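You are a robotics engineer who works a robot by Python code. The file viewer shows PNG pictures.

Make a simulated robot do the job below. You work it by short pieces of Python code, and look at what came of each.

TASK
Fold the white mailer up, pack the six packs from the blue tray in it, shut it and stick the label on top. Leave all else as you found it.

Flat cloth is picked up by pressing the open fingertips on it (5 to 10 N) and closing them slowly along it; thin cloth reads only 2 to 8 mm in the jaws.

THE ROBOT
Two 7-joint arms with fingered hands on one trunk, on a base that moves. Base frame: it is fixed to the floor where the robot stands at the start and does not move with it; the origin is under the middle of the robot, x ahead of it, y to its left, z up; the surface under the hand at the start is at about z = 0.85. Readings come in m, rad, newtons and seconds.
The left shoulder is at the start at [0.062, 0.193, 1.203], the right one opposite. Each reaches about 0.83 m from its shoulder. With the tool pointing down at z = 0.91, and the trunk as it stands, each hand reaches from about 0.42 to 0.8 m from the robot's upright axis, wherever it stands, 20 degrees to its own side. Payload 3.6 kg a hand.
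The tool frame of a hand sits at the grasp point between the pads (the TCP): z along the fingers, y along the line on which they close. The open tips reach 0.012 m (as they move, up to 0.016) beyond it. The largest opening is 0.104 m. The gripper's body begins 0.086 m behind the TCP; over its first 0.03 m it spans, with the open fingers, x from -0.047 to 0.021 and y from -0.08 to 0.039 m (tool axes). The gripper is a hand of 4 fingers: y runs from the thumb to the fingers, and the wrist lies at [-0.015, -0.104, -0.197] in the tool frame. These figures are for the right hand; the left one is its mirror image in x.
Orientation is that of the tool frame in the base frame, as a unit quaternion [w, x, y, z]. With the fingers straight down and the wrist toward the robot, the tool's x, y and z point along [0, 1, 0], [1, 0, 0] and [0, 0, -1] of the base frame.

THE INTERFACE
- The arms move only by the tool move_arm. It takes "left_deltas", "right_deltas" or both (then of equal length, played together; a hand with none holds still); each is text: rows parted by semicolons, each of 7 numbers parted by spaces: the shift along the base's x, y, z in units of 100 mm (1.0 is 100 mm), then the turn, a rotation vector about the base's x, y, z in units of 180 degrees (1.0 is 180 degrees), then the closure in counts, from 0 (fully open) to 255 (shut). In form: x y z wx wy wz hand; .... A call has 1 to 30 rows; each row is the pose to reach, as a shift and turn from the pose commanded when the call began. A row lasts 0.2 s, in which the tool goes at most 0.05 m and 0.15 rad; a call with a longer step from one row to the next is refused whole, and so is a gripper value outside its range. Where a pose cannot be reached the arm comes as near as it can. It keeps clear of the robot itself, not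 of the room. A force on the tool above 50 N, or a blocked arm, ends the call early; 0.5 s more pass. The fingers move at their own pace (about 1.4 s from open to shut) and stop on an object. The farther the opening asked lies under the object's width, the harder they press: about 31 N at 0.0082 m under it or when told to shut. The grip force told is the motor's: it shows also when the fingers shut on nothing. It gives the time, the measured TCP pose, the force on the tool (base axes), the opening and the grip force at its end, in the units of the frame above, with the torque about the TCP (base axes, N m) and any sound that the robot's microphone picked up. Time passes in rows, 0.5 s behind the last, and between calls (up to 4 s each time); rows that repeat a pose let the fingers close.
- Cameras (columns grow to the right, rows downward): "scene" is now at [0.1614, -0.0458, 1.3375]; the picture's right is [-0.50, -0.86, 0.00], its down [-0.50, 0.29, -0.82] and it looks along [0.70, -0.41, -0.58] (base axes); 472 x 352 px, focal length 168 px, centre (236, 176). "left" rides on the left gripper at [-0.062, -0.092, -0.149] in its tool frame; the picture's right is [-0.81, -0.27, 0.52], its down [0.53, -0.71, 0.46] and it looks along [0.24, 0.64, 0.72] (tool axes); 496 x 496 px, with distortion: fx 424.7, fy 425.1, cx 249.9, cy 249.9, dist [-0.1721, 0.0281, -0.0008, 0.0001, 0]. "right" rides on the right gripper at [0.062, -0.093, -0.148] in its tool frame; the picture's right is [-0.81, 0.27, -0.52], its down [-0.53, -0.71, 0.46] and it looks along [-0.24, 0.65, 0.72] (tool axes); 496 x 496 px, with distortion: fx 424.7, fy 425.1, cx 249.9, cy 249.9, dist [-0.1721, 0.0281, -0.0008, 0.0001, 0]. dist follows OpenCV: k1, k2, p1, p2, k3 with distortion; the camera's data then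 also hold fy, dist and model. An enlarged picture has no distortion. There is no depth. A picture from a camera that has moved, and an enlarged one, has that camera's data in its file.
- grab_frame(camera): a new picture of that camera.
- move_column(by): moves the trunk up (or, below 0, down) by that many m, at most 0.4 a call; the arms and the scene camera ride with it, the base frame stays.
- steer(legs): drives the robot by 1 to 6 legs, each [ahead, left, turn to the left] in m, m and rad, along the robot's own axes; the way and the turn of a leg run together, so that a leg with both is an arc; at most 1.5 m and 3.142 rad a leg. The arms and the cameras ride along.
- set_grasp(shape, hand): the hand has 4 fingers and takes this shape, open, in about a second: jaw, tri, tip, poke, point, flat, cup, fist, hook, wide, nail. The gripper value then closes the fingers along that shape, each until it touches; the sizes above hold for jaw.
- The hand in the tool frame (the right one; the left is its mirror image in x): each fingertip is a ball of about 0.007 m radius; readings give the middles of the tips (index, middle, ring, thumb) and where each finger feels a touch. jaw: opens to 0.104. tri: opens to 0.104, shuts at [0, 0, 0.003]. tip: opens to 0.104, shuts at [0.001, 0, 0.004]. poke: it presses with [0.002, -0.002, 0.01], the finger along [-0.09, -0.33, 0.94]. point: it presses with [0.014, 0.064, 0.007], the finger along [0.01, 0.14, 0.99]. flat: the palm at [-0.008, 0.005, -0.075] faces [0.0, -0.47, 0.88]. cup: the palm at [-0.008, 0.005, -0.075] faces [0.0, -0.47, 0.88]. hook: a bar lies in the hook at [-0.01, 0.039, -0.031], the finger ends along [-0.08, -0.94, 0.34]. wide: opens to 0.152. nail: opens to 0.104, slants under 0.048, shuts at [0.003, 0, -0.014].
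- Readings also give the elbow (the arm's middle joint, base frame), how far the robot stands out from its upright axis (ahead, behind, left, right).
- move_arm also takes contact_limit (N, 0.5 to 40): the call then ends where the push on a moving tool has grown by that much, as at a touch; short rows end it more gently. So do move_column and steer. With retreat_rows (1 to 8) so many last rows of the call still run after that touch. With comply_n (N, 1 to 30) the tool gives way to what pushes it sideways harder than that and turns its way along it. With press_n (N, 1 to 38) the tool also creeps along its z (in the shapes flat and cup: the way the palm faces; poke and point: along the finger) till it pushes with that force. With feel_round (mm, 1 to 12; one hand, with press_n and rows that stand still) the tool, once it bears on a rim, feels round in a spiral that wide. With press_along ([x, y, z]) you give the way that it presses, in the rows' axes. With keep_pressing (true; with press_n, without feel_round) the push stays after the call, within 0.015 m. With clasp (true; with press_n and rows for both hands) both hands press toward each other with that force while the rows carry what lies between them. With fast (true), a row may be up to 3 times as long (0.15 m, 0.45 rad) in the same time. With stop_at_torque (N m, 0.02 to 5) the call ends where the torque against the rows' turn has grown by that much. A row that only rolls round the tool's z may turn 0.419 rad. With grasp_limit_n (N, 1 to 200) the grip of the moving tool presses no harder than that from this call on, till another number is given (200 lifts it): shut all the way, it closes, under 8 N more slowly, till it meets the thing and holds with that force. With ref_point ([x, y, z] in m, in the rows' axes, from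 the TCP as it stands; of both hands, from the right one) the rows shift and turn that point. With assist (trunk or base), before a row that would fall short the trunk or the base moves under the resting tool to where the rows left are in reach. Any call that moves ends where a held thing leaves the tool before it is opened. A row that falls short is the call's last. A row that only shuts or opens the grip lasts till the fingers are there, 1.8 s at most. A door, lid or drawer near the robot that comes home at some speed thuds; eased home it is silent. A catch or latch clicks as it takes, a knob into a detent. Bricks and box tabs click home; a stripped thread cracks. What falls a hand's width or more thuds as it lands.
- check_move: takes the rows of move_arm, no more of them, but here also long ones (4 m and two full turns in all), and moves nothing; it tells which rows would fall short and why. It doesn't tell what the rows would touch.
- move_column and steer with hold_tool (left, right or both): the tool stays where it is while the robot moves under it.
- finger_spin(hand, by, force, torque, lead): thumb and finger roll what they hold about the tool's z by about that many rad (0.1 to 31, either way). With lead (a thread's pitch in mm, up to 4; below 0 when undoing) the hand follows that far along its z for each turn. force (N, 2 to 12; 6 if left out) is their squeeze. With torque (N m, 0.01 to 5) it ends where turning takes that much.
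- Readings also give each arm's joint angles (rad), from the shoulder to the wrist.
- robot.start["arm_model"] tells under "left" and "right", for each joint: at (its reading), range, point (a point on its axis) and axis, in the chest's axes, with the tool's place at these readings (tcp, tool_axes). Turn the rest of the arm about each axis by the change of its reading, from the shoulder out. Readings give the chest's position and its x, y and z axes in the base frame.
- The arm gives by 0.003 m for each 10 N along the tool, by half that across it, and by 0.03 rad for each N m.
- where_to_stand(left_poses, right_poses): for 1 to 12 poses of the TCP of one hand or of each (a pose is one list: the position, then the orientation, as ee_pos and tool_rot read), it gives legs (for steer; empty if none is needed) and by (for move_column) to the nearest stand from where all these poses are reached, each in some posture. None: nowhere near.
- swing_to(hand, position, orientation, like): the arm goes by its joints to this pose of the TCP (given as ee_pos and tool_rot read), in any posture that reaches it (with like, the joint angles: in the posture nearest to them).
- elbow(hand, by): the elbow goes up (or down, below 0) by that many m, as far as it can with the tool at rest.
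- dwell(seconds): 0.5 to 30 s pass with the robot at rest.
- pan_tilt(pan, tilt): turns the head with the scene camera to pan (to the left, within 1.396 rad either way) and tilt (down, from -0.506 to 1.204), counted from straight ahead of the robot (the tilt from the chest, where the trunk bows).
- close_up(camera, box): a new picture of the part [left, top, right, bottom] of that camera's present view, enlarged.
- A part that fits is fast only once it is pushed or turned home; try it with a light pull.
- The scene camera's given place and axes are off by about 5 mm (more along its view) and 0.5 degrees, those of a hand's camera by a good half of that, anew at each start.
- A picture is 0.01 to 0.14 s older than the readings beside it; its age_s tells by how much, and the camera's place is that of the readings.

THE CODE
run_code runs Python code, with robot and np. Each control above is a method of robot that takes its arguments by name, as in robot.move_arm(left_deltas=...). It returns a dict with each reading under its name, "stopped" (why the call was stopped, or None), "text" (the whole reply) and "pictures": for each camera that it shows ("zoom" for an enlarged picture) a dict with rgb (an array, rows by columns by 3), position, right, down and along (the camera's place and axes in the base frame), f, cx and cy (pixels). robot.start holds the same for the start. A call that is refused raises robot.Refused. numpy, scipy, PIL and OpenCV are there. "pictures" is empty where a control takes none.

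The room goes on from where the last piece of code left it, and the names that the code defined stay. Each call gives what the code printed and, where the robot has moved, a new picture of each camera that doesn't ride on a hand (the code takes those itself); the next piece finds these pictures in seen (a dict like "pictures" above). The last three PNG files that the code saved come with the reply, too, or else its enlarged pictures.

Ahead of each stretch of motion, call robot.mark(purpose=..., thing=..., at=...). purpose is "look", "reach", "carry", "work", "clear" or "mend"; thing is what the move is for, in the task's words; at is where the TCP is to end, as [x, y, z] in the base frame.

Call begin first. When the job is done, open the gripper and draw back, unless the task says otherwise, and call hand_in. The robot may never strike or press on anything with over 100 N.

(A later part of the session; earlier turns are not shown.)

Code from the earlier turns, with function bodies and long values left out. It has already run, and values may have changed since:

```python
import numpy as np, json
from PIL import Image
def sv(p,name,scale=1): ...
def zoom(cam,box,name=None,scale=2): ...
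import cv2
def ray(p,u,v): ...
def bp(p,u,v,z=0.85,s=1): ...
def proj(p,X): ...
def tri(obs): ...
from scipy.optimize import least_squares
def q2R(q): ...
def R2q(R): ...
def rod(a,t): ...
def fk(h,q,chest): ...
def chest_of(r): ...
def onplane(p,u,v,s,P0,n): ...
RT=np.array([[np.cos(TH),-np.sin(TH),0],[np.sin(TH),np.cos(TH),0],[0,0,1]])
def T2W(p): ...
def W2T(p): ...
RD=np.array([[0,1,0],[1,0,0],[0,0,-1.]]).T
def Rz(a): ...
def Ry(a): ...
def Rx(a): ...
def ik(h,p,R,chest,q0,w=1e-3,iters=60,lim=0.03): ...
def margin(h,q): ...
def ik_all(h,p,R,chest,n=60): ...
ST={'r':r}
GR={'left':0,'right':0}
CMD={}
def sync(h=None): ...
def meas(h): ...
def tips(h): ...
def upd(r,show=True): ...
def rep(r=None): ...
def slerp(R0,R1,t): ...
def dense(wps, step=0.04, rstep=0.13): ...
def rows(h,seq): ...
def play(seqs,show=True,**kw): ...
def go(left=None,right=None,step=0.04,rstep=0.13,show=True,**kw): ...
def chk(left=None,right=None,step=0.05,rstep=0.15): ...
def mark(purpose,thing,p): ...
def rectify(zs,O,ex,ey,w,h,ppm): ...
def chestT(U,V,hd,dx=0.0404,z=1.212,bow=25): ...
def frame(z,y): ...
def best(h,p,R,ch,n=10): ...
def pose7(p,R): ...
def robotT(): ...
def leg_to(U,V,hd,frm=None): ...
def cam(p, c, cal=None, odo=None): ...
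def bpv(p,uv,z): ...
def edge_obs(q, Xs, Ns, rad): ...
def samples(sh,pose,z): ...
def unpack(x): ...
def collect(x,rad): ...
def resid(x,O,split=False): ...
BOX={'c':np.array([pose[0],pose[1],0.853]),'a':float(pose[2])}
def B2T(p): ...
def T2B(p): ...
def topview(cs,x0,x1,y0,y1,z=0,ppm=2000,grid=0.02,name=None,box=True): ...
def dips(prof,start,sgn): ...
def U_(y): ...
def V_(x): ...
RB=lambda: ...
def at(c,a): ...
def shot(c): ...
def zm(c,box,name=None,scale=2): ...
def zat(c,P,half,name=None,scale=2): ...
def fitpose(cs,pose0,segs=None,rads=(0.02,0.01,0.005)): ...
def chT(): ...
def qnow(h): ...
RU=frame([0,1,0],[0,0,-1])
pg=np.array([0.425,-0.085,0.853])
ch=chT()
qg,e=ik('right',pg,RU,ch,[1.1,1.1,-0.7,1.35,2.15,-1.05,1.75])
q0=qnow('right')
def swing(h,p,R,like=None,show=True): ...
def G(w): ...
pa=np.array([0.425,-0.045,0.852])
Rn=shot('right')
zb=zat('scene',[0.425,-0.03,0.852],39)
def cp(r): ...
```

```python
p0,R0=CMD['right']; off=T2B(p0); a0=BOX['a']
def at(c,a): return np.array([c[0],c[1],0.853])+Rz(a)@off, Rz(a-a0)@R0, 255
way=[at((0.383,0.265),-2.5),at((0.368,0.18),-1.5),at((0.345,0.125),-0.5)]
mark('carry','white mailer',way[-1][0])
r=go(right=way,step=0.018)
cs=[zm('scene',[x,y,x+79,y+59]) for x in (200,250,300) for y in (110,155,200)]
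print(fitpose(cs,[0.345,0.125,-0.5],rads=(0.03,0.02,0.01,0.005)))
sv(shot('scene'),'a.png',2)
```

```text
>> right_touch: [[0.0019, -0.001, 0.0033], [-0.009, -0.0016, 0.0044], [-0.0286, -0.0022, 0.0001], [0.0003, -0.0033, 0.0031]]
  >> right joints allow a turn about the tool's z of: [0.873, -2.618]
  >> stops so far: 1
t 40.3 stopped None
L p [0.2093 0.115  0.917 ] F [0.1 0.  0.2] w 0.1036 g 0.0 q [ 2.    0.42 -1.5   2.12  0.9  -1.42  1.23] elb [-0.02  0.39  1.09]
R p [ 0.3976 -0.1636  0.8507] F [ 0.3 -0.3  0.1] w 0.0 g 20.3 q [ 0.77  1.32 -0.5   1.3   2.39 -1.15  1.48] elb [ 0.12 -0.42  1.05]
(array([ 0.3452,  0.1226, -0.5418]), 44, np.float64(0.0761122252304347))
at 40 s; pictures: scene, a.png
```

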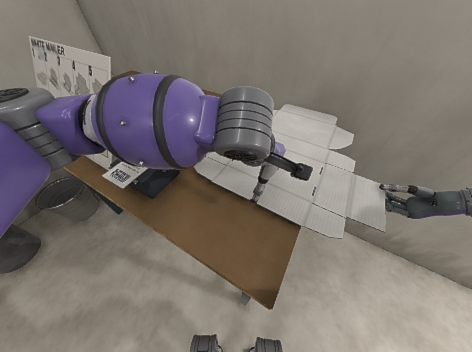

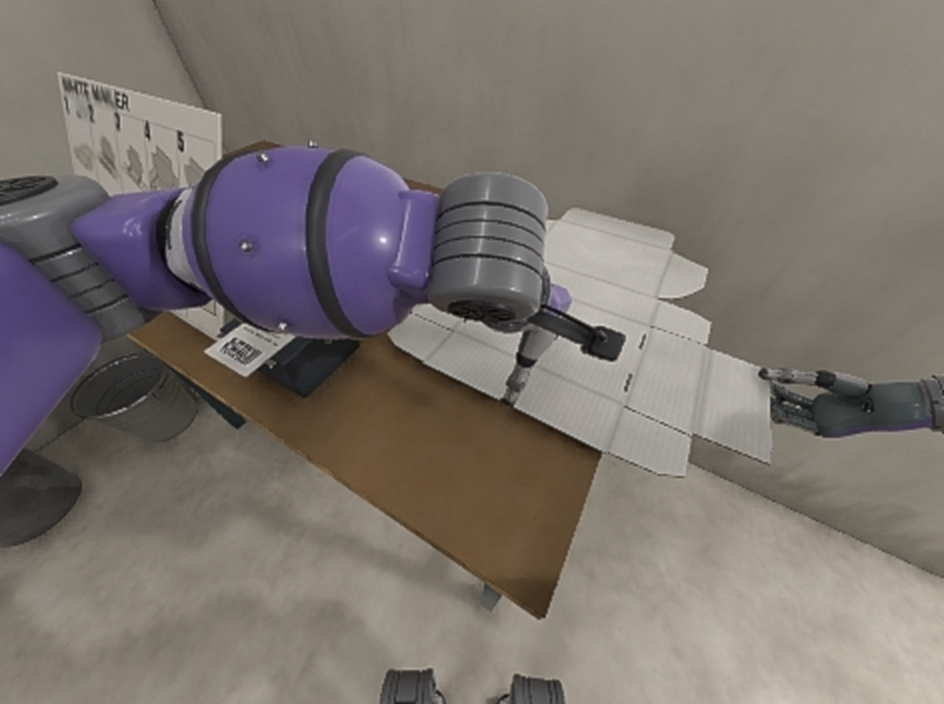

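```python
way=[at((0.315,0.111),-0.2),at((0.285,0.108),0)]
mark('carry','white mailer',way[-1][0])
r=go(right=way,step=0.018,show=False); print(r['stopped'])
cs=[zm('scene',[x,y,x+79,y+59]) for x in (200,255,310) for y in (115,165,210)]
ps,n,e=fitpose(cs,[0.285,0.106,0],rads=(0.015,0.01,0.005)); print(ps,n,e)
BOX.update(c=np.array([ps[0],ps[1],0.853]),a=float(ps[2]))
def backpose(th,rho,rad=0.152,w=0.02,y=-0.133,yaw=0,lead=0):
    # index/ring pads on the outer face of the back wall+lid plane at angle th (deg)
    t=np.radians(th); d=np.array([np.cos(t),0,np.sin(t)]); n=np.array([-np.sin(t),0,np.cos(t)])
    R=Ry(-th)@Rx(lead)@Rz(yaw)@Ry(th-rho)@RU
    H=np.array([0.0867,0,-0.0015])
    T=np.array([[0.006,w/2+0.007,0.004],[-0.011,w/2+0.007,0.004],[-0.0275,w/2+0.008,0]])@R.T
    k=np.argmax(T@n)
    p=H+d*rad+np.array([0,y,0])-n*(0.0015+0.007+T[k]@n)
    return B2T(p),RB()@R
ch=chT(); q=qnow('right')
for th,rho in ((0,10),(20,20),(45,40),(70,60),(90,75),(110,88),(125,98)):
    p,R=backpose(th,rho,yaw=-6); q,e=ik('right',p,R,ch,q); P=fk('right',q,ch)[2]; print(th,p.round(3),q.round(2),round(e,4),P[5].round(2),P[3].round(2))
```

```text
None
[ 0.2974  0.1067 -3.3584] 12 0.4519322963742259
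0 [ 0.528 -0.04   0.859] [ 1.25  0.89 -0.58  1.05  1.85 -1.01  1.76] 0.0 [ 0.46 -0.23  0.96] [ 0.19 -0.32  0.99]
20 [ 0.516 -0.039  0.911] [ 1.17  1.01 -0.53  1.31  1.83 -0.86  1.81] 0.0 [ 0.44 -0.23  1.  ] [ 0.17 -0.35  1.  ]
45 [ 0.479 -0.037  0.964] [ 0.95  1.19 -0.44  1.67  1.75 -0.51  1.79] 0.0 [ 0.37 -0.23  1.02] [ 0.14 -0.4   1.02]
70 [ 0.424 -0.034  0.996] [ 0.59  1.34 -0.26  1.96  1.25 -0.13  2.09] 0.0001 [ 0.31 -0.22  1.02] [ 0.11 -0.43  1.05]
90 [ 0.374 -0.031  1.004] [ 0.24  1.11  0.12  2.12  0.9  -0.14  2.03] 0.0 [ 0.26 -0.22  1.  ] [ 0.06 -0.44  0.99]
110 [ 0.326 -0.028  0.995] [ 0.09  0.97  0.18  2.21  0.72 -0.02  1.88] 0.0 [ 0.22 -0.22  0.96] [ 0.02 -0.43  0.96]
125 [ 0.293 -0.026  0.979] [0.02 0.89 0.15 2.22 0.59 0.14 1.76] 0.0001 [ 0.19 -0.22  0.93] [-0.01 -0.43  0.95]
at 42 s; pictures: scene, 122_zoom.png, 123_zoom.png, 124_zoom.png
```

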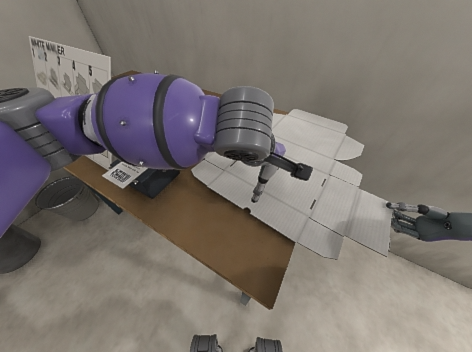

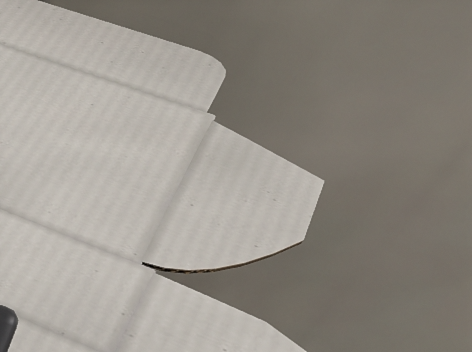

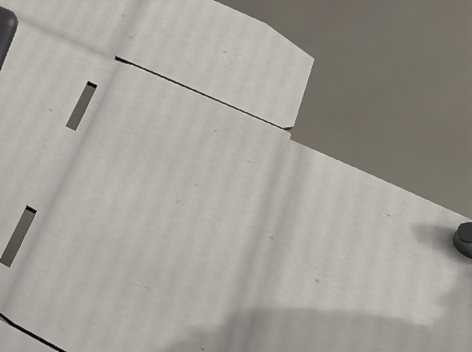

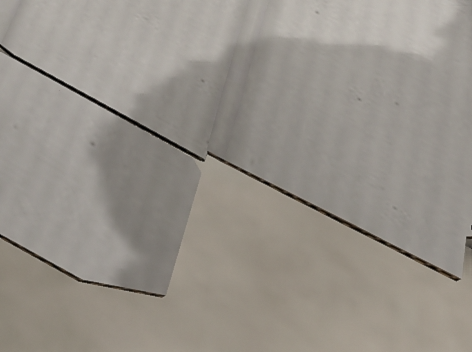

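```python
def fit2d(obs,init=None):
    P=np.array([bp(c,u,v,0.853+ (m[2] if len(m)>2 else 0),s)[:2] for c,u,v,s,m in obs]); M=np.array([o[4][:2] for o in obs])
    f=lambda v:(M@Rz(v[2])[:2,:2].T+v[:2]-P).ravel()
    v=least_squares(f,[BOX['c'][0],BOX['c'][1],BOX['a']]).x; print('fit',v,np.abs(f(v)).max().round(4)); return v
def setbox(v): BOX.update(c=np.array([v[0],v[1],0.853]),a=float(v[2]))
v=fit2d([(cs[7],98,84,1,(0.064,-0.129)),(cs[7],76,130,1,(0.028,-0.129)),(cs[7],36,209,1,(-0.028,-0.129)),(cs[7],11,266,1,(-0.064,-0.129)),(cs[6],324,181,1,(0.305,-0.1916)),(cs[8],164,295,1,(-0.1475,-0.213))])
setbox(v)
ANG=dict(F=0,B=0,lid=0,tuck=0,fL=0,fR=0,eFL=0,eFR=0,eBL=0,eBR=0,sL=0,tL=0,iL=0,sR=0,tR=0,iR=0)
def hinge(M,P,ax,deg):
    R=rod(np.array(ax,float),np.radians(deg)); T=np.eye(4); T[:3,:3]=R; P=np.array(P,float); T[:3,3]=P-R@P; return M@T
ZH=-0.0015
def panels(a=None):
    a={**ANG,**(a or {})}; I=np.eye(4); o={}
    o['base']=(I,[(-.0867,-.1336),(.0867,-.1336),(.0867,.1336),(-.0867,.1336)])
    F=hinge(I,[-.0867,0,ZH],[0,1,0],a['F']); o['F']=(F,[(-.0867,-.13),(-.1652,-.13),(-.1652,.13),(-.0867,.13)])
    Bk=hinge(I,[.0867,0,ZH],[0,-1,0],a['B']); o['B']=(Bk,[(.0867,-.13),(.1652,-.13),(.1652,.13),(.0867,.13)])
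    Ld=hinge(Bk,[.1652,0,ZH],[0,-1,0],a['lid']); o['lid']=(Ld,[(.1652,-.1224),(.335,-.1224),(.335,.1224),(.1652,.1224)])
    o['tuck']=(hinge(Ld,[.335,0,ZH],[0,-1,0],a['tuck']),[(.335,-.1178),(.387,-.1178),(.401,-.112),(.4074,-.098),(.4074,.098),(.401,.112),(.387,.1178),(.335,.1178)])
    for n,s in(('L',1),('R',-1)):
        o['f'+n]=(hinge(Ld,[0,s*.1224,ZH],[s,0,0],a['f'+n]),[(.168,s*.1224),(.171,s*.135),(.18,s*.15),(.2,s*.169),(.239,s*.1916),(.305,s*.1916),(.328,s*.1224)])
        for m,t,M in(('F',-1,F),('B',1,Bk)):
            o['e'+m+n]=(hinge(M,[0,s*.13,ZH],[s,0,0],a['e'+m+n]),[(t*.09,s*.13),(t*.09,s*.21),(t*.093,s*.213),(t*.1475,s*.213),(t*.159,s*.188),(t*.163,s*.13)])
        S=hinge(I,[0,s*.1336,ZH],[s,0,0],a['s'+n]); o['s'+n]=(S,[(-.088,s*.1336),(-.088,s*.2115),(.088,s*.2115),(.088,s*.1336)])
        T=hinge(S,[0,s*.2115,ZH],[s,0,0],a['t'+n]); o['t'+n]=(T,[(-.085,s*.2115),(-.085,s*.2184),(.085,s*.2184),(.085,s*.2115)])
        o['i'+n]=(hinge(T,[0,s*.2184,ZH],[s,0,0],a['i'+n]),[(-.0845,s*.2184),(-.0815,s*.2952),(.0815,s*.2952),(.0845,s*.2184)])
    return o
def ppt(name,xy,a=None,z=0.0):
    M=panels(a)[name][0]; return B2T((M@np.array([xy[0],xy[1],z,1]))[:3])
def wire(c,name,a=None,scale=2,only=None):
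    im=np.array(Image.fromarray(c['rgb'].astype(np.uint8)).resize((int(c['rgb'].shape[1]*scale),int(c['rgb'].shape[0]*scale)),Image.LANCZOS))
    for k,(M,poly) in panels(a).items():
        if only and k not in only: continue
        P=np.array([(M@[x,y,0,1])[:3] for x,y in poly]); P=np.vstack([np.linspace(P[i],P[(i+1)%len(P)],12) for i in range(len(P))]); P=B2T(P)
        d=(P-c['position'])@c['along']; lat=np.linalg.norm(P-c['position'],axis=1); ok=(d>0.02)&(d/lat>0.5)
        uv=(proj(c,P)+0.0)*scale
        for i in range(len(P)-1):
            if ok[i] and ok[i+1]: cv2.line(im,tuple(int(t) for t in uv[i]),tuple(int(t) for t in uv[i+1]),(255,0,0),1,cv2.LINE_AA)
    Image.fromarray(im).save(name)
wire(zm('scene',[190,100,400,275]),'a.png')
```

```text
fit [ 0.3089  0.1095 -5.4985] 0.0039
at 42 s; pictures: a.png
```

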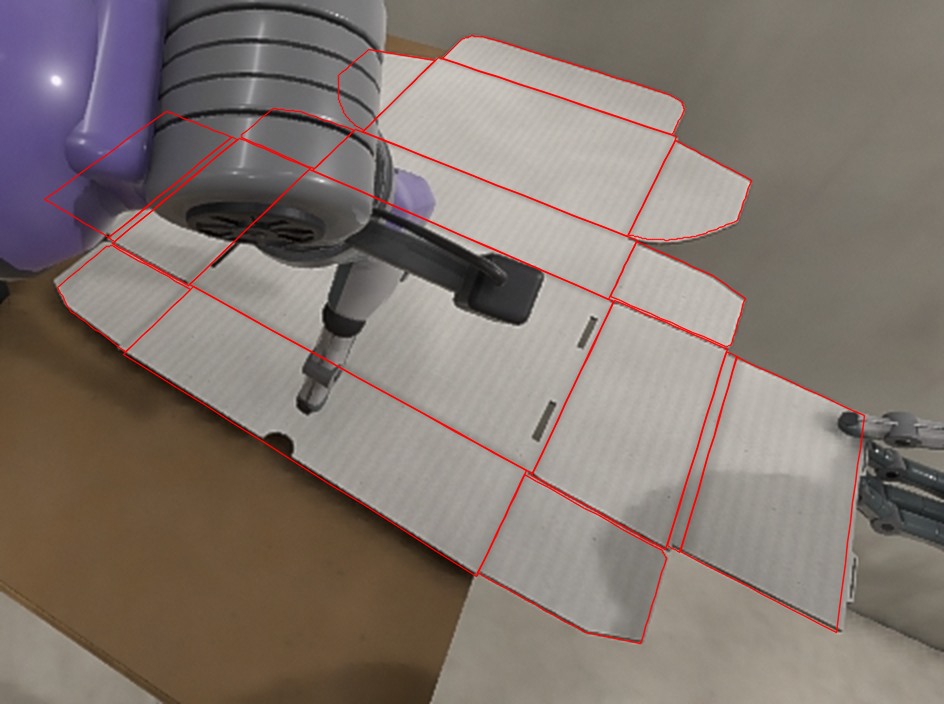

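```python
def tiny(): Image.new('RGB',(8,8)).save('none.png')
pB,RBk=backpose(0,8,yaw=-4); pB=pB-[0,0,0.004]
ch=chT(); q=qnow('right')
pre=pB-RBk[:,2]*0.078
for p in (pre,pB): q,e=ik('right',p,RBk,ch,q); print(q.round(2),e)
p0,R0=CMD['right']
hp=B2T([-0.078,0.0,0.016]); hR=RB()@RD; l0=CMD['left'][0]
mark('reach','white mailer',pB)
r=go(right=[(p0,R0,G(0.012)),(p0,R0,G(0.02)),(p0+[0.005,-0.03,0],R0,G(0.02)),(np.array([0.43,-0.19,0.853]),slerp(R0,RBk,0.5),G(0.02)),(pre,RBk,G(0.02))],
     left=[(l0,None,0),(l0,None,0),(l0*0.8+hp*0.2,slerp(RD,hR,0.2),0),(l0*0.4+hp*0.6,slerp(RD,hR,0.6),0),(hp,hR,0)],step=0.03)
mark('work','white mailer',hp-[0,0,0.005])
r=go(left=[(hp-[0,0,0.004],hR,0)]*5,press_n=9,keep_pressing=True); sync('left')
print(T2B(tips('right')))
wire(zm('scene',[270,110,380,200]),'a.png')
```

```text
[ 1.18  0.99 -0.5   0.96  1.98 -1.13  1.62] 3.0326065804915937e-05
[ 1.29  0.87 -0.59  0.96  1.87 -1.05  1.74] 1.6993979259772956e-06
  >> left joints allow a turn about the tool's z of: [3.491, -2.269]
  >> right joints allow a turn about the tool's z of: [0.349, -1.92]
  >> stops so far: 1
t 45.2 stopped None
L p [0.228  0.117  0.8669] F [-0.1 -0.4  0.5] w 0.1036 g 0.1 q [ 1.9   0.42 -1.56  2.01  0.81 -1.26  1.1 ] elb [-0.03  0.38  1.07]
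R p [ 0.5216 -0.1237  0.8558] F [ 0.4 -0.1  0.9] w 0.0203 g 0.0 q [ 1.23  1.03 -0.65  0.93  2.1  -1.1   1.58] elb [ 0.18 -0.35  1.01]
  >> left_mean force: [-2.53, 1.32, 10.2]
  >> left_still pressing with: 9
  >> left_touch: [-, [0.0112, 0.0601, 0.0112], -, -]
  >> right_mean force: [0.13, -0.1, -0.27]
  >> left joints allow a turn about the tool's z of: [3.491, -2.269]
  >> stops so far: 1
t 46.5 stopped None
L p [0.2296 0.1161 0.8638] F [-3.6  0.1  9.8] w 0.1034 g 0.1 q [ 1.88  0.43 -1.57  2.02  0.77 -1.25  1.11] elb [-0.03  0.39  1.06]
R p [ 0.5215 -0.1248  0.8548] F [ 0.5 -0.3 -0.9] w 0.0203 g 0.0 q [ 1.23  1.03 -0.65  0.93  2.1  -1.1   1.58] elb [ 0.18 -0.35  1.01]
[[ 0.2421 -0.2089 -0.0138]
 [ 0.2259 -0.2084 -0.0166]
 [ 0.2096 -0.2108 -0.0185]
 [ 0.2314 -0.2093  0.0203]]
at 47 s; pictures: scene, a.png
```

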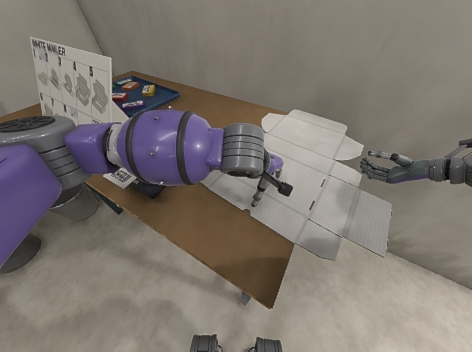

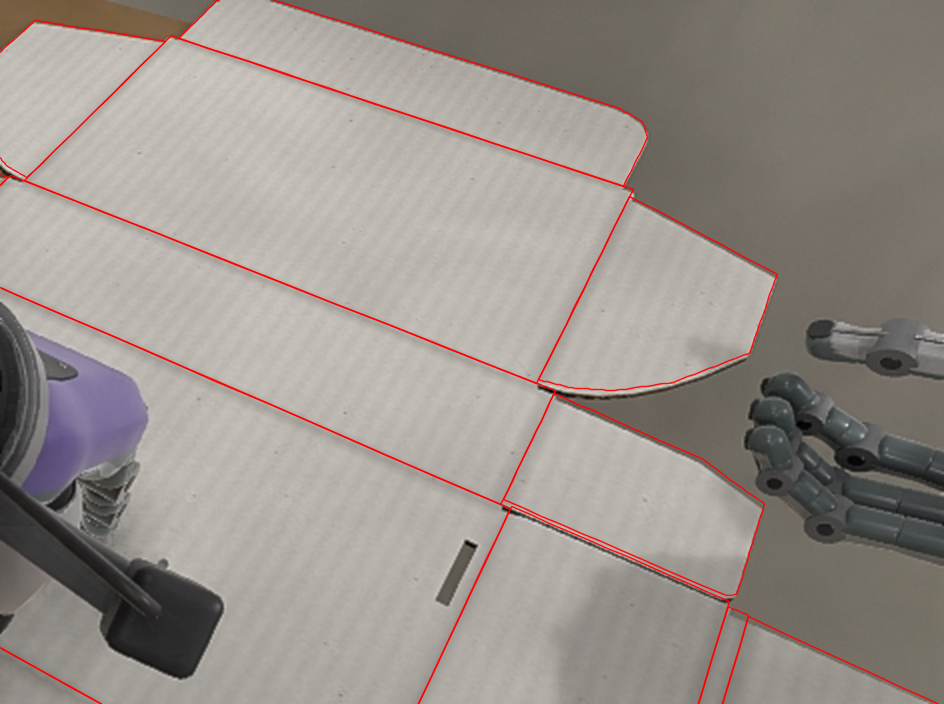

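```python
YB=-0.129
def rho_of(th): return np.interp(th,[0,20,45,70,90,110,130],[8,18,40,60,76,90,103])
def bway(ths,w=0.02): return [(*backpose(t,rho_of(t),w=w,y=YB,yaw=-4),G(w)) for t in ths]
p,R,g=bway([0])[0]; p=p-[0,0,0.005]
mark('reach','white mailer',p)
r=go(right=[(p,R,g)],step=0.02,show=False); print(r['stopped'])
way=bway([0,5,10,17,24,32,40])
mark('work','white mailer',way[-1][0])
r=go(right=way+[way[-1]]*3,step=0.03)
ANG['B']=40
wire(zm('scene',[200,70,400,220]),'a.png')
```

```text
None
  >> left_mean force: [-1.59, 0.68, 8.38]
  >> left_still pressing with: 9
  >> left_touch: [-, [0.0098, 0.062, 0.0112], -, -]
  >> right_mean force: [2.36, -1.83, -1.04]
  >> right_touch: [-, [-0.0121, 0.0108, 0.004], [-0.0288, 0.0124, 0.0006], -]
  >> right joints allow a turn about the tool's z of: [1.396, -0.698]
  >> stops so far: 1
t 50.4 stopped None
L p [0.2305 0.1164 0.8647] F [-1.7 -0.5  8.9] w 0.1038 g 0.0 q [ 1.89  0.43 -1.56  2.02  0.78 -1.26  1.11] elb [-0.03  0.39  1.06]
R p [ 0.4939 -0.0393  0.9553] F [ 3.3 -0.9 -2. ] w 0.0187 g 0.1 q [ 1.16  1.23 -0.69  1.59  1.84 -0.52  1.8 ] elb [ 0.16 -0.39  1.04]
at 50 s; pictures: scene, a.png
```

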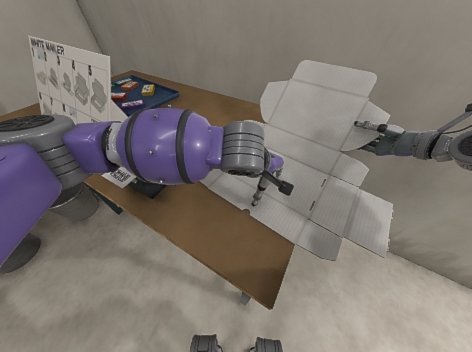

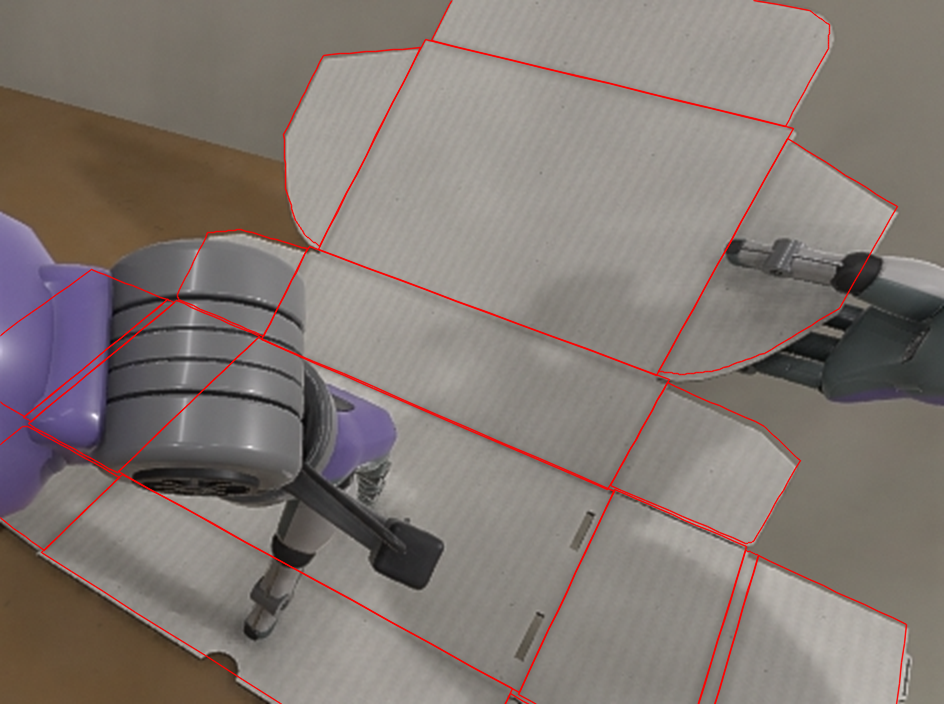

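```python
way=bway([48,56,64,72,80,88,96,104,111,117,122])
mark('work','white mailer',way[-1][0])
r=go(right=way+[way[-1]]*3,step=0.03,rstep=0.145)
ANG['B']=122
wire(shot('scene'),'a.png')
way=bway([116,110,104,98,92])
mark('work','white mailer',way[-1][0])
r=go(right=way+[way[-1]]*3,step=0.03,rstep=0.145)
ANG['B']=92
wire(zm('scene',[170,20,400,230]),'b.png')
```

```text
>> left_mean force: [-1.62, -0.02, 9.8]
  >> left_still pressing with: 9
  >> left_touch: [-, [0.0109, 0.0614, 0.012], -, -]
  >> right_mean force: [0.85, 0.14, 1.39]
  >> right_touch: [-, -, [-0.0294, 0.0124, 0.0], -]
  >> right joints allow a turn about the tool's z of: [2.443, -6.283]
  >> stops so far: 1
t 53.7 stopped None
L p [0.23   0.1162 0.8647] F [-1.  -0.7 10. ] w 0.1038 g 0.1 q [ 1.89  0.43 -1.56  2.02  0.78 -1.25  1.11] elb [-0.03  0.39  1.06]
R p [ 0.3039 -0.0193  0.9839] F [1.6 0.2 1.7] w 0.0189 g 0.1 q [0.08 0.82 0.16 2.25 0.14 0.   2.16] elb [-0.01 -0.42  0.93]
  >> left_mean force: [-0.75, -0.17, 9.31]
  >> left_still pressing with: 9
  >> left_touch: [-, [0.0099, 0.0621, 0.0118], -, -]
  >> right_mean force: [0.77, -0.39, -0.61]
  >> right_touch: [-, -, [-0.0285, 0.0119, 0.0005], -]
  >> right joints allow a turn about the tool's z of: [0.524, -6.283]
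  >> stops so far: 1
t 55.6 stopped None
L p [0.2303 0.1162 0.8645] F [-1.7 -0.   9.8] w 0.1038 g 0.0 q [ 1.89  0.43 -1.56  2.02  0.78 -1.25  1.11] elb [-0.03  0.39  1.06]
R p [ 0.3744 -0.0269  1.003 ] F [1.8 0.9 0.1] w 0.0189 g 0.1 q [ 0.25  1.11  0.11  2.15  0.47 -0.19  2.41] elb [ 0.07 -0.43  0.99]
at 56 s; pictures: scene, a.png, b.png
```

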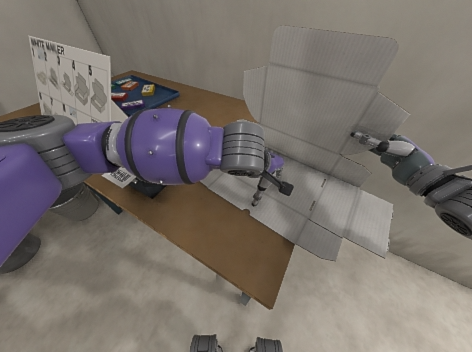

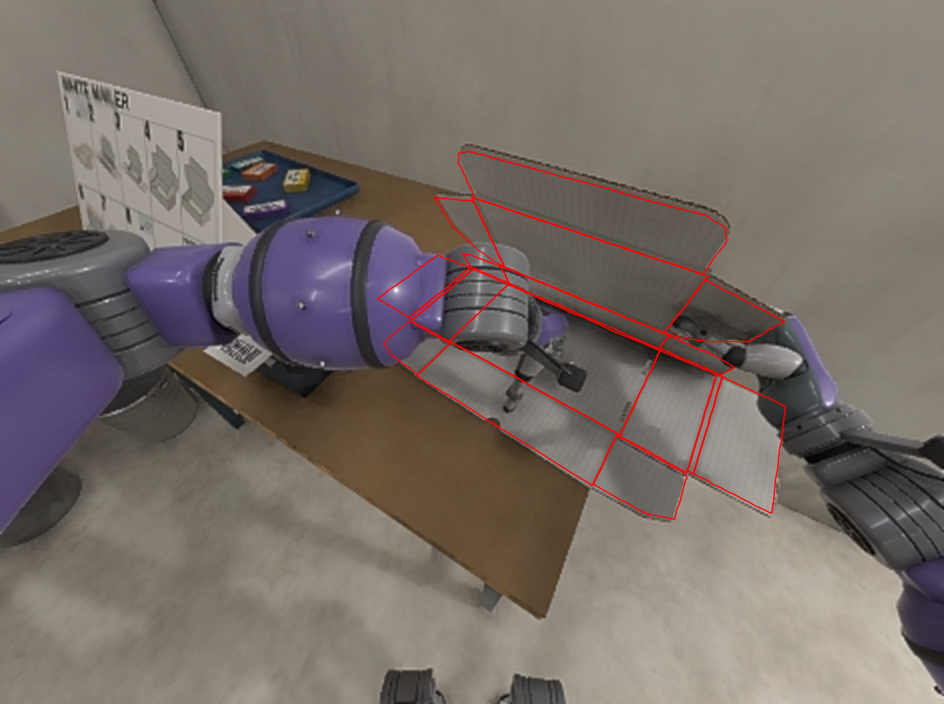

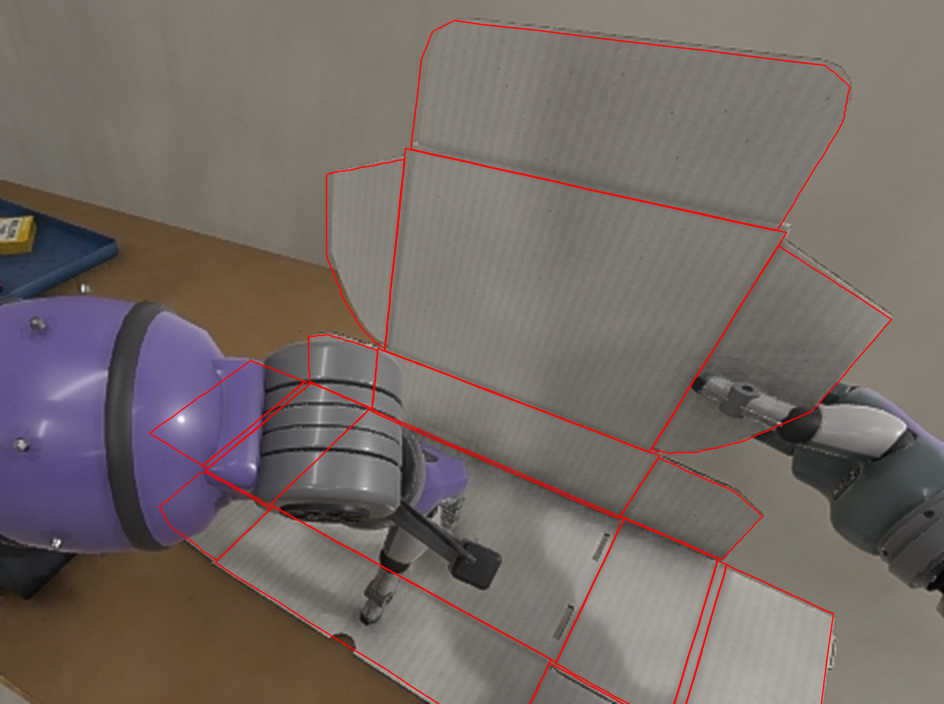

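```python
def mf(r,h): return np.array(r.get(h+'_mean force',r[h+'_contact_force']))@RT@Rz(BOX['a'])
r=upd(robot.dwell(seconds=3),False); print(r['text'][:1500])
tiny()
```

```text
time: 58.6
left_ee_pos: [0.5539, -0.52, 0.865]
left_tool_rot: [0.005, 0.84, 0.543, 0.002]
left_contact_force: [-0.7, -1.2, 9.6]
left_mean force: [-0.61, -0.18, 9.35]
left_still pressing with: 9
left_wrist_torque: [-0.15, -0.63, -0.02]
left_width: 0.1038
left_gripper_force: 0.1
left_shape: jaw
left_fingertips: [[-0.006, 0.0582, 0.0031], [0.0113, 0.0593, 0.0045], [0.0285, 0.0599, -0.0004], [0.0003, -0.0598, 0.0024]]
left_touch: [-, [0.0107, 0.0627, 0.0114], -, -]
left_joint angles: [1.888, 0.428, -1.562, 2.023, 0.775, -1.253, 1.107]
left_elbow: [0.3968, -0.1825, 1.0615]
right_ee_pos: [0.6444, -0.7014, 1.0031]
right_tool_rot: [-0.462, 0.61, 0.305, 0.567]
right_contact_force: [2.0, 0.6, 0.0]
right_mean force: [1.25, -0.07, -0.14]
right_wrist_torque: [-0.01, -0.02, 0.03]
right_width: 0.0189
right_gripper_force: 0.0
right_shape: jaw
right_fingertips: [[0.0056, 0.0165, 0.0046], [-0.0108, 0.0171, 0.0039], [-0.0274, 0.0169, -0.0004], [-0.0004, -0.0187, 0.0034]]
right_touch: [-, -, [-0.029, 0.0118, 0.0], -]
right_joint angles: [0.253, 1.108, 0.108, 2.155, 0.468, -0.188, 2.412]
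right_elbow: [0.217, -0.9877, 0.9902]
trunk travel left (down, up): [-0.362, 0.175]
robot x, y, heading: [0.0797, -0.5305, 0.152]
stands out: [0.562, 0.271, 0.35, 0.55]
chest position: [0.1402, -0.5201, 1.1394]
chest axes: [[0.8475, 0.1323, -0.5141], [-0.1543, 0.988, -0.0001], [0.5079, 0.0794, 0.8578]]
head pan, tilt: [0.051, 0.85]
stops so far: 1
at 59 s; pictures: scene, none.png
```

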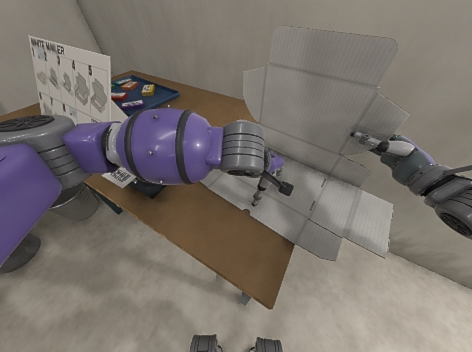

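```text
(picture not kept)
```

```python
way=[(*backpose(t,rho_of(t+8),w=w,y=YB,yaw=-4),G(w)) for t,w in ((85,0.028),(78,0.036),(71,0.044),(64,0.05),(57,0.055),(50,0.055))]
mark('work','white mailer',way[-1][0])
r=go(right=way+[way[-1]]*4,step=0.03,rstep=0.145); print(mf(r,'right'))
ANG['B']=52
wire(zm('scene',[170,20,400,230]),'b.png')
```

```text
>> left_mean force: [-0.69, -0.71, 9.11]
  >> left_still pressing with: 9
  >> left_touch: [-, [0.0101, 0.0622, 0.0114], -, -]
  >> right_mean force: [0.06, -0.11, -0.19]
  >> right joints allow a turn about the tool's z of: [2.094, 0.0]
  >> stops so far: 1
t 61.0 stopped None
L p [0.2305 0.1163 0.8647] F [-0.3 -0.2  7.5] w 0.1038 g 0.1 q [ 1.89  0.43 -1.56  2.02  0.78 -1.25  1.1 ] elb [-0.03  0.39  1.06]
R p [ 0.4594 -0.0361  0.9859] F [ 0.2 -1.   0. ] w 0.0527 g 0.1 q [ 1.16  1.39 -0.82  1.83  1.58 -0.21  1.97] elb [ 0.14 -0.42  1.08]
[ 0.0998 -0.0757 -0.19  ]
at 61 s; pictures: scene, b.png
```

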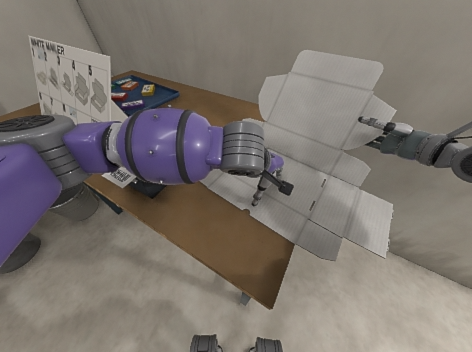

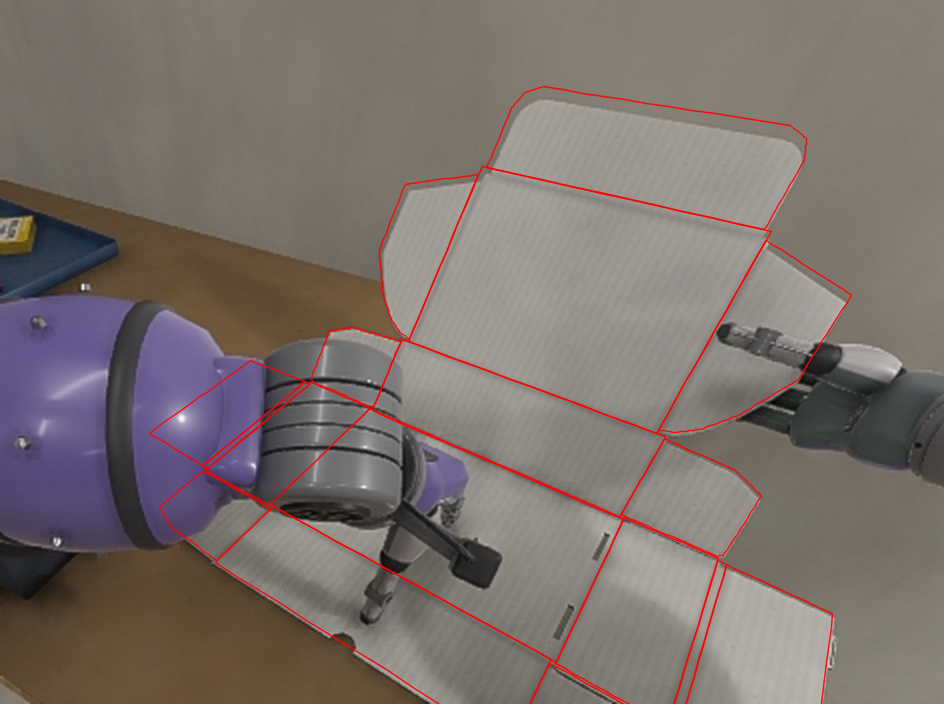

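```python
hp=B2T([0.0,0.266,0.0125]); hR=RB()@Rz(-14)@Ry(-1.8)@RD
l0,lR=CMD['left']
ch=chT(); q,e=ik('left',hp,hR,ch,qnow('left')); print(q,e,fk('left',q,ch)[2][3:6])
def backpose2(th,lead,rel=0,rad=0.14,y=-0.122):
    t=np.radians(th); d=np.array([np.cos(t),0,np.sin(t)]); n=np.array([-np.sin(t),0,np.cos(t)])
    R=Ry(-th)@Ry(rel)@Rx(lead)@RU
    T=np.array([[0.006,0.0584,0.003],[-0.011,0.0587,0.0045],[-0.028,0.058,-0.0007]])@R.T
    k=np.argmax(T@n)
    p=np.array([0.0867,0,-0.0015])+d*(rad-T[1]@d)+np.array([0,y-T[1][1],0])-n*(0.0015+0.007+T[k]@n)
    return B2T(p),RB()@R
def lead_of(th): return np.interp(th,[50,90,130,160,175],[15,32,60,82,90])
def rel_of(th): return np.interp(th,[50,90,130,175],[0,5,10,0])
def bway2(ths): return [(*backpose2(t,lead_of(t),rel_of(t)),0) for t in ths]
q=qnow('right')
for th,(p,R,g) in zip((50,70,90,110,130,145,162,175),bway2((50,70,90,110,130,145,162,175))):
    q,e=ik('right',p,R,ch,q); P=fk('right',q,ch)[2]; print(th,T2B(p).round(3),'thumb',T2B(p+R@[0,-.06,.003]).round(3),q.round(2),round(e,4),P[5].round(2),P[3].round(2))
```

```text
[ 1.9644  0.5496 -1.5353  1.0878  1.7164 -0.833  -0.3828] 2.689069284419994e-06 [[-0.0526  0.4132  1.0891]
 [ 0.0405  0.4368  1.0778]
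 [ 0.2351  0.4254  1.0593]]
50 [ 0.148 -0.142  0.144] thumb [ 0.103 -0.154  0.182] [ 0.87  1.28 -0.42  1.64  2.46 -0.53  0.98] 0.0 [ 0.37 -0.26  1.02] [ 0.13 -0.41  1.04]
70 [ 0.099 -0.15   0.157] thumb [ 0.047 -0.171  0.179] [ 0.56  1.21 -0.1   1.72  2.64 -0.6   0.49] 0.0 [ 0.35 -0.27  1.  ] [ 0.11 -0.42  1.02]
90 [ 0.049 -0.157  0.154] thumb [-0.003 -0.186  0.158] [ 0.44  1.1   0.08  1.76  2.61 -0.77  0.17] 0.0 [ 0.34 -0.27  0.99] [ 0.09 -0.42  0.99]
110 [ 0.008 -0.167  0.136] thumb [-0.035 -0.208  0.126] [ 0.53  1.05  0.06  1.69  2.53 -1.08 -0.08] 0.0 [ 0.35 -0.28  0.99] [ 0.09 -0.41  0.97]
130 [-0.024 -0.175  0.108] thumb [-0.053 -0.226  0.092] [ 0.63  1.07 -0.02  1.69  2.4  -1.26 -0.28] 0.0 [ 0.36 -0.26  1.01] [ 0.11 -0.4   0.98]
145 [-0.041 -0.179  0.082] thumb [-0.056 -0.235  0.065] [ 0.68  1.13 -0.07  1.8   2.22 -1.29 -0.41] 0.0 [ 0.35 -0.24  1.04] [ 0.12 -0.41  1.  ]
162 [-0.055 -0.181  0.051] thumb [-0.059 -0.24   0.042] [ 0.7   1.24 -0.13  2.03  1.93 -1.2  -0.43] 0.0 [ 0.3  -0.2   1.07] [ 0.12 -0.42  1.03]
175 [-0.063 -0.181  0.025] thumb [-0.063 -0.241  0.022] [ 0.67  1.31 -0.2   2.24  1.6  -1.09 -0.31] 0.0 [ 0.25 -0.17  1.07] [ 0.12 -0.43  1.05]
at 61 s; pictures: none, as the robot has not moved
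```

```python
mark('reach','white mailer',hp)
w0=bway2([47])[0]; p0,R0=CMD['right']
r=go(left=[(l0+[0,0.02,0.03],lR,0),(hp+[0,-0.02,0.03],hR,0),(hp,hR,0)],right=[(p0,R0,GR['right']),w0,w0],step=0.04,show=False); print(r['stopped'])
mark('work','white mailer',hp)
r=go(left=[(hp-[0,0,0.002],hR,0)]*5,press_n=18,keep_pressing=True); sync('left')
way=bway2([55,63,71,79,87,95,103,110,117,124,131,138,145,151,157,162])
mark('work','white mailer',way[-1][0])
r=go(right=way+[way[-1]]*5,step=0.035,rstep=0.148); print(mf(r,'right'))
ANG['B']=162
wire(shot('scene'),'a.png')
```

```text
None
  >> left_mean force: [-2.94, -0.86, 16.77]
  >> left_still pressing with: 18
  >> left_touch: [-, [0.0091, 0.0619, 0.0113], -, [-0.0004, -0.0607, 0.0071]]
  >> right_mean force: [0.03, -0.03, 0.07]
  >> left joints allow a turn about the tool's z of: [0.524, -2.094]
  >> stops so far: 1
t 65.0 stopped None
L p [0.3365 0.3737 0.8626] F [-3.3 -1.7 18.3] w 0.1032 g 0.1 q [ 1.88  0.52 -1.38  1.06  1.61 -0.9  -0.4 ] elb [-0.05  0.41  1.07]
R p [ 0.4487 -0.0481  0.9952] F [ 0.4  0.3 -0.1] w 0.0938 g 0.0 q [ 0.92  1.26 -0.46  1.6   2.43 -0.58  1.05] elb [ 0.14 -0.41  1.04]
  >> left_mean force: [-5.29, 0.32, 17.38]
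  >> left_still pressing with: 18
  >> left_touch: [-, [0.0091, 0.0618, 0.012], -, [-0.0025, -0.0632, 0.0079]]
  >> right_mean force: [1.84, -0.13, 5.09]
  >> right_touch: [-, -, [-0.0313, 0.0658, 0.0063], -]
  >> right joints allow a turn about the tool's z of: [3.491, -2.793]
  >> stops so far: 1
t 71.1 stopped None
L p [0.3359 0.373  0.8624] F [-5.5 -1.2 18.2] w 0.0963 g 0.0 q [ 1.88  0.52 -1.38  1.06  1.61 -0.9  -0.4 ] elb [-0.05  0.41  1.07]
R p [ 0.2353 -0.0661  0.9076] F [1.1 2.  4.5] w 0.0938 g 0.0 q [ 0.66  1.12 -0.02  2.03  1.86 -1.31 -0.39] elb [ 0.11 -0.41  1.  ]
[1.7316 0.6356 5.09  ]
at 72 s; pictures: scene, a.png
```

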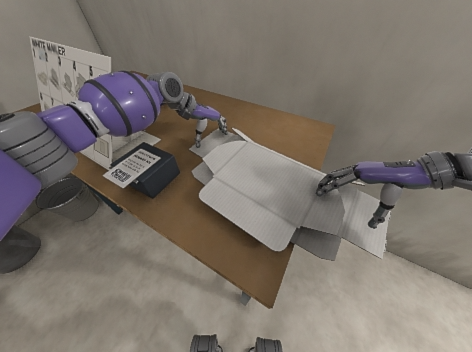

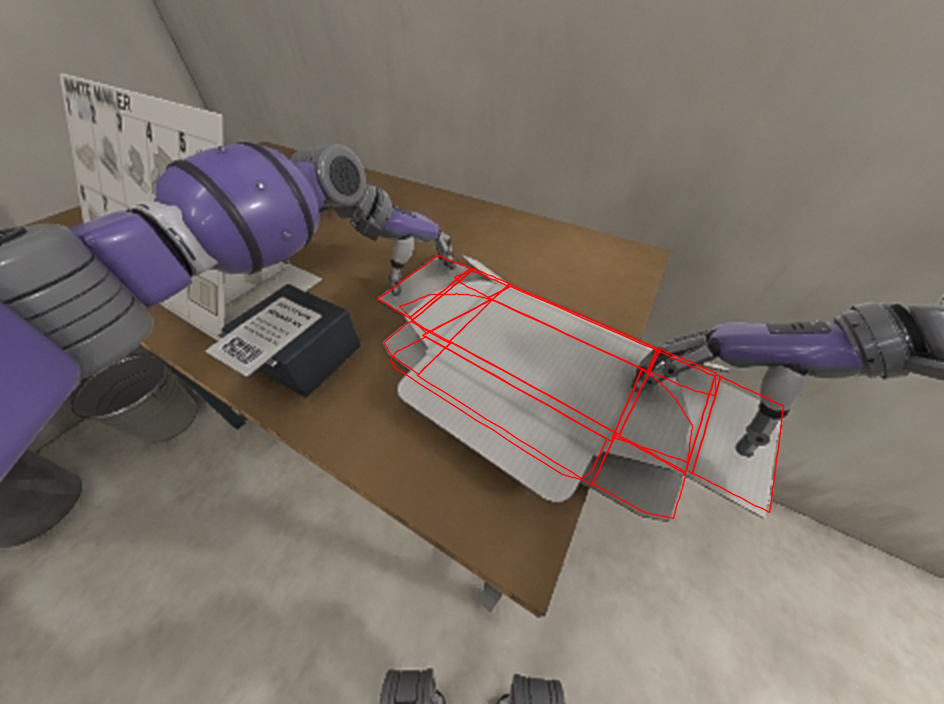

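```python
za=zm('scene',[190,115,290,190],'a.png'); zb=zm('scene',[270,160,390,250],'b.png')
Ln=shot('left'); sv(Ln,'c.png',1.8)
```

```text
at 76 s; pictures: a.png, b.png, c.png
```

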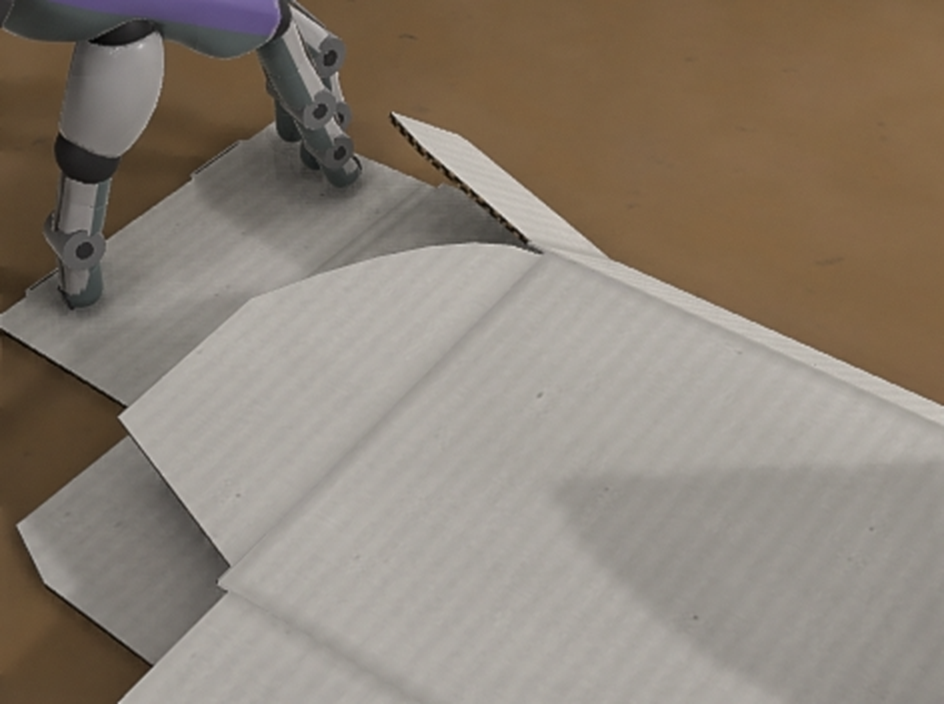

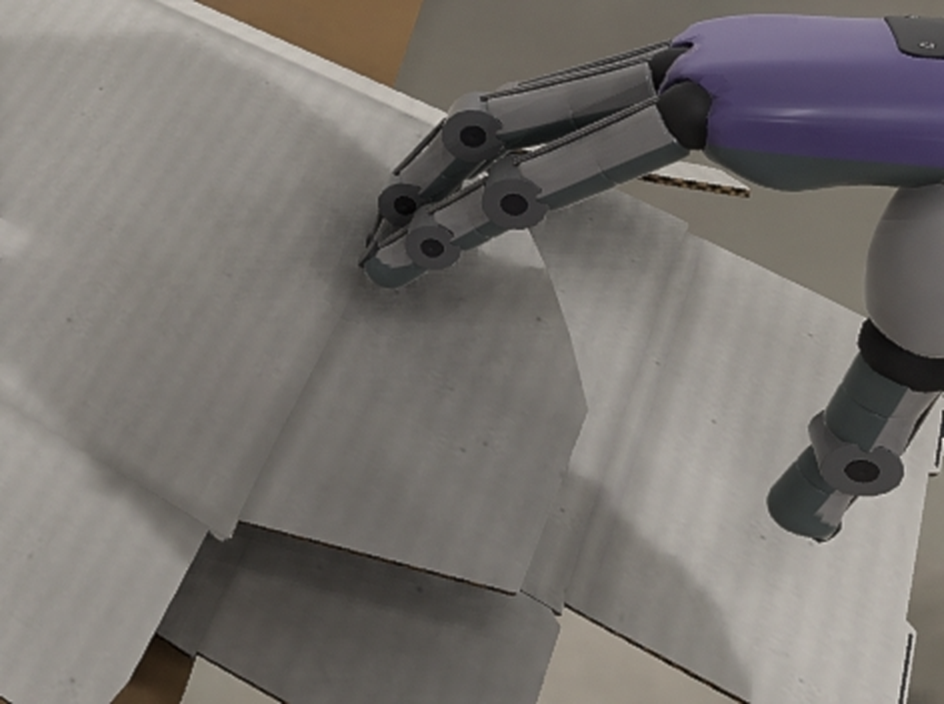

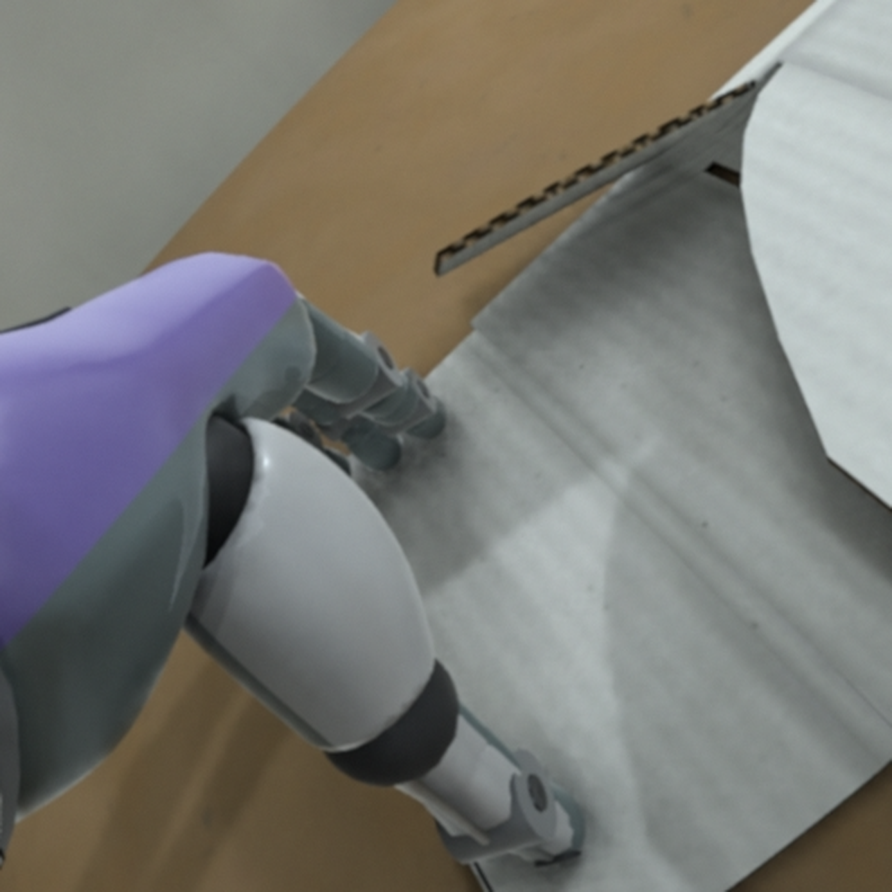

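```python
def fitang(obs,free,pose=False,store=True):
    # obs: (cam,u,v,scale,panel,(x,y),z)
    c0,a0=BOX['c'].copy(),BOX['a']
    def f(v):
        a=dict(zip(free,v))
        if pose: BOX.update(c=np.array([v[-3]/1000,v[-2]/1000,0.853]),a=v[-1])
        return np.concatenate([proj(o[0],ppt(o[4],o[5],a,o[6] if len(o)>6 else 0))[0]*o[3]-[o[1],o[2]] for o in obs])
    v0=[ANG[k] for k in free]+([c0[0]*1000,c0[1]*1000,a0] if pose else [])
    s=least_squares(f,v0,loss='soft_l1',f_scale=3); res=f(s.x)
    print({k:round(float(t),1) for k,t in zip(free,s.x)},(s.x[-3:].round(1) if pose else ''),'res px',np.abs(res).reshape(-1,2).max(1).round(1))
    if store: ANG.update({k:float(t) for k,t in zip(free,s.x)})
    else: BOX.update(c=c0,a=a0)
fitang([(za,392,113,2,'eBL',(.1475,.213),-.003),(za,545,252,2,'lid',(.1652,.1224),-.003),(za,218,582,2,'lid',(.335,.1224),-.003),(za,119,416,2,'fL',(.305,.1916),-.003),
 (zb,228,541,2,'lid',(.335,-.1224),-.003),(zb,516,593,2,'fR',(.305,-.1916),-.003),(zb,749,192,2,'eBR',(.1475,-.213),-.003),(Ln,440,276,1.8,'eBL',(.1475,.213),0),
 (za,17,526,2,'eFL',(-.1475,.213)),(za,0,319,2,'iL',(-.0815,.2952)),(zb,688,222,2,'sR',(.088,-.2115)),(zb,563,612,2,'sR',(-.088,-.2115))],['B','lid','fR','sR'],pose=True)
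print(ST['r']['right_fingertips'],T2B(tips('right')))
tiny()
```

```text
{'B': 136.6, 'lid': 52.6, 'fR': 2.3, 'sR': 0.8} [304.8 109.3  -6.6] res px [32.9 24.2 19.8 16.2  9.2  2.3 47.6 39.   1.4  5.7  7.   1.4]
[[0.0064, 0.0585, 0.0016], [-0.0106, 0.0586, 0.0037], [-0.0275, 0.0613, 0.0], [0.0004, -0.0583, 0.0006]] [[-0.0539 -0.1241  0.0629]
 [-0.0387 -0.1234  0.055 ]
 [-0.0215 -0.1208  0.0529]
 [-0.0509 -0.2399  0.0467]]
at 76 s; pictures: none.png
```

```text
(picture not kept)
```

```python
print('ear corner',T2B(tri([(za,392,115,2),(Ln,438,265,1.8)])[0]),tri([(za,392,115,2),(Ln,438,265,1.8)])[1])
print('lid hinge L',T2B(tri([(za,545,252,2),(Ln,783,62,1.8)])[0]),tri([(za,545,252,2),(Ln,783,62,1.8)])[1])
print('flap corner',T2B(tri([(za,253,299,2),(Ln,826,456,1.8)])[0]))
print('sL corner',T2B(tri([(za,440,185,2),(Ln,470,323,1.8)])[0]))
def ony(c,u,v,s,y): return T2B(onplane(c,u,v,s,B2T([0,y,0]),RB()@np.array([0,1.,0])))
print(ony(za,392,115,2,.213),ony(za,545,252,2,.1224),ony(za,218,582,2,.1224),ony(za,119,416,2,.1916),ony(za,253,299,2,.1916))
print(ony(zb,228,541,2,-.1224),ony(zb,516,593,2,-.1916),ony(zb,749,192,2,-.213),ony(zb,587,411,2,-.1916))
tiny()
```

```text
ear corner [0.0551 0.2151 0.0462] [0.0012, 0.0012]
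lid hinge L [0.0229 0.1246 0.0453] [0.0013, 0.0013]
flap corner [-0.0503  0.1933  0.0389]
sL corner [ 0.0877  0.2165 -0.0028]
[0.0529 0.213  0.0496] [0.0202 0.1224 0.0494] [-0.1459  0.1224  0.0337] [-0.1149  0.1916  0.0363] [-0.0504  0.1916  0.0411]
[-0.1538 -0.1224  0.0494] [-0.1098 -0.1916  0.0305] [ 0.0721 -0.213   0.0368] [-0.0441 -0.1916  0.0346]
at 76 s; pictures: none.png
```

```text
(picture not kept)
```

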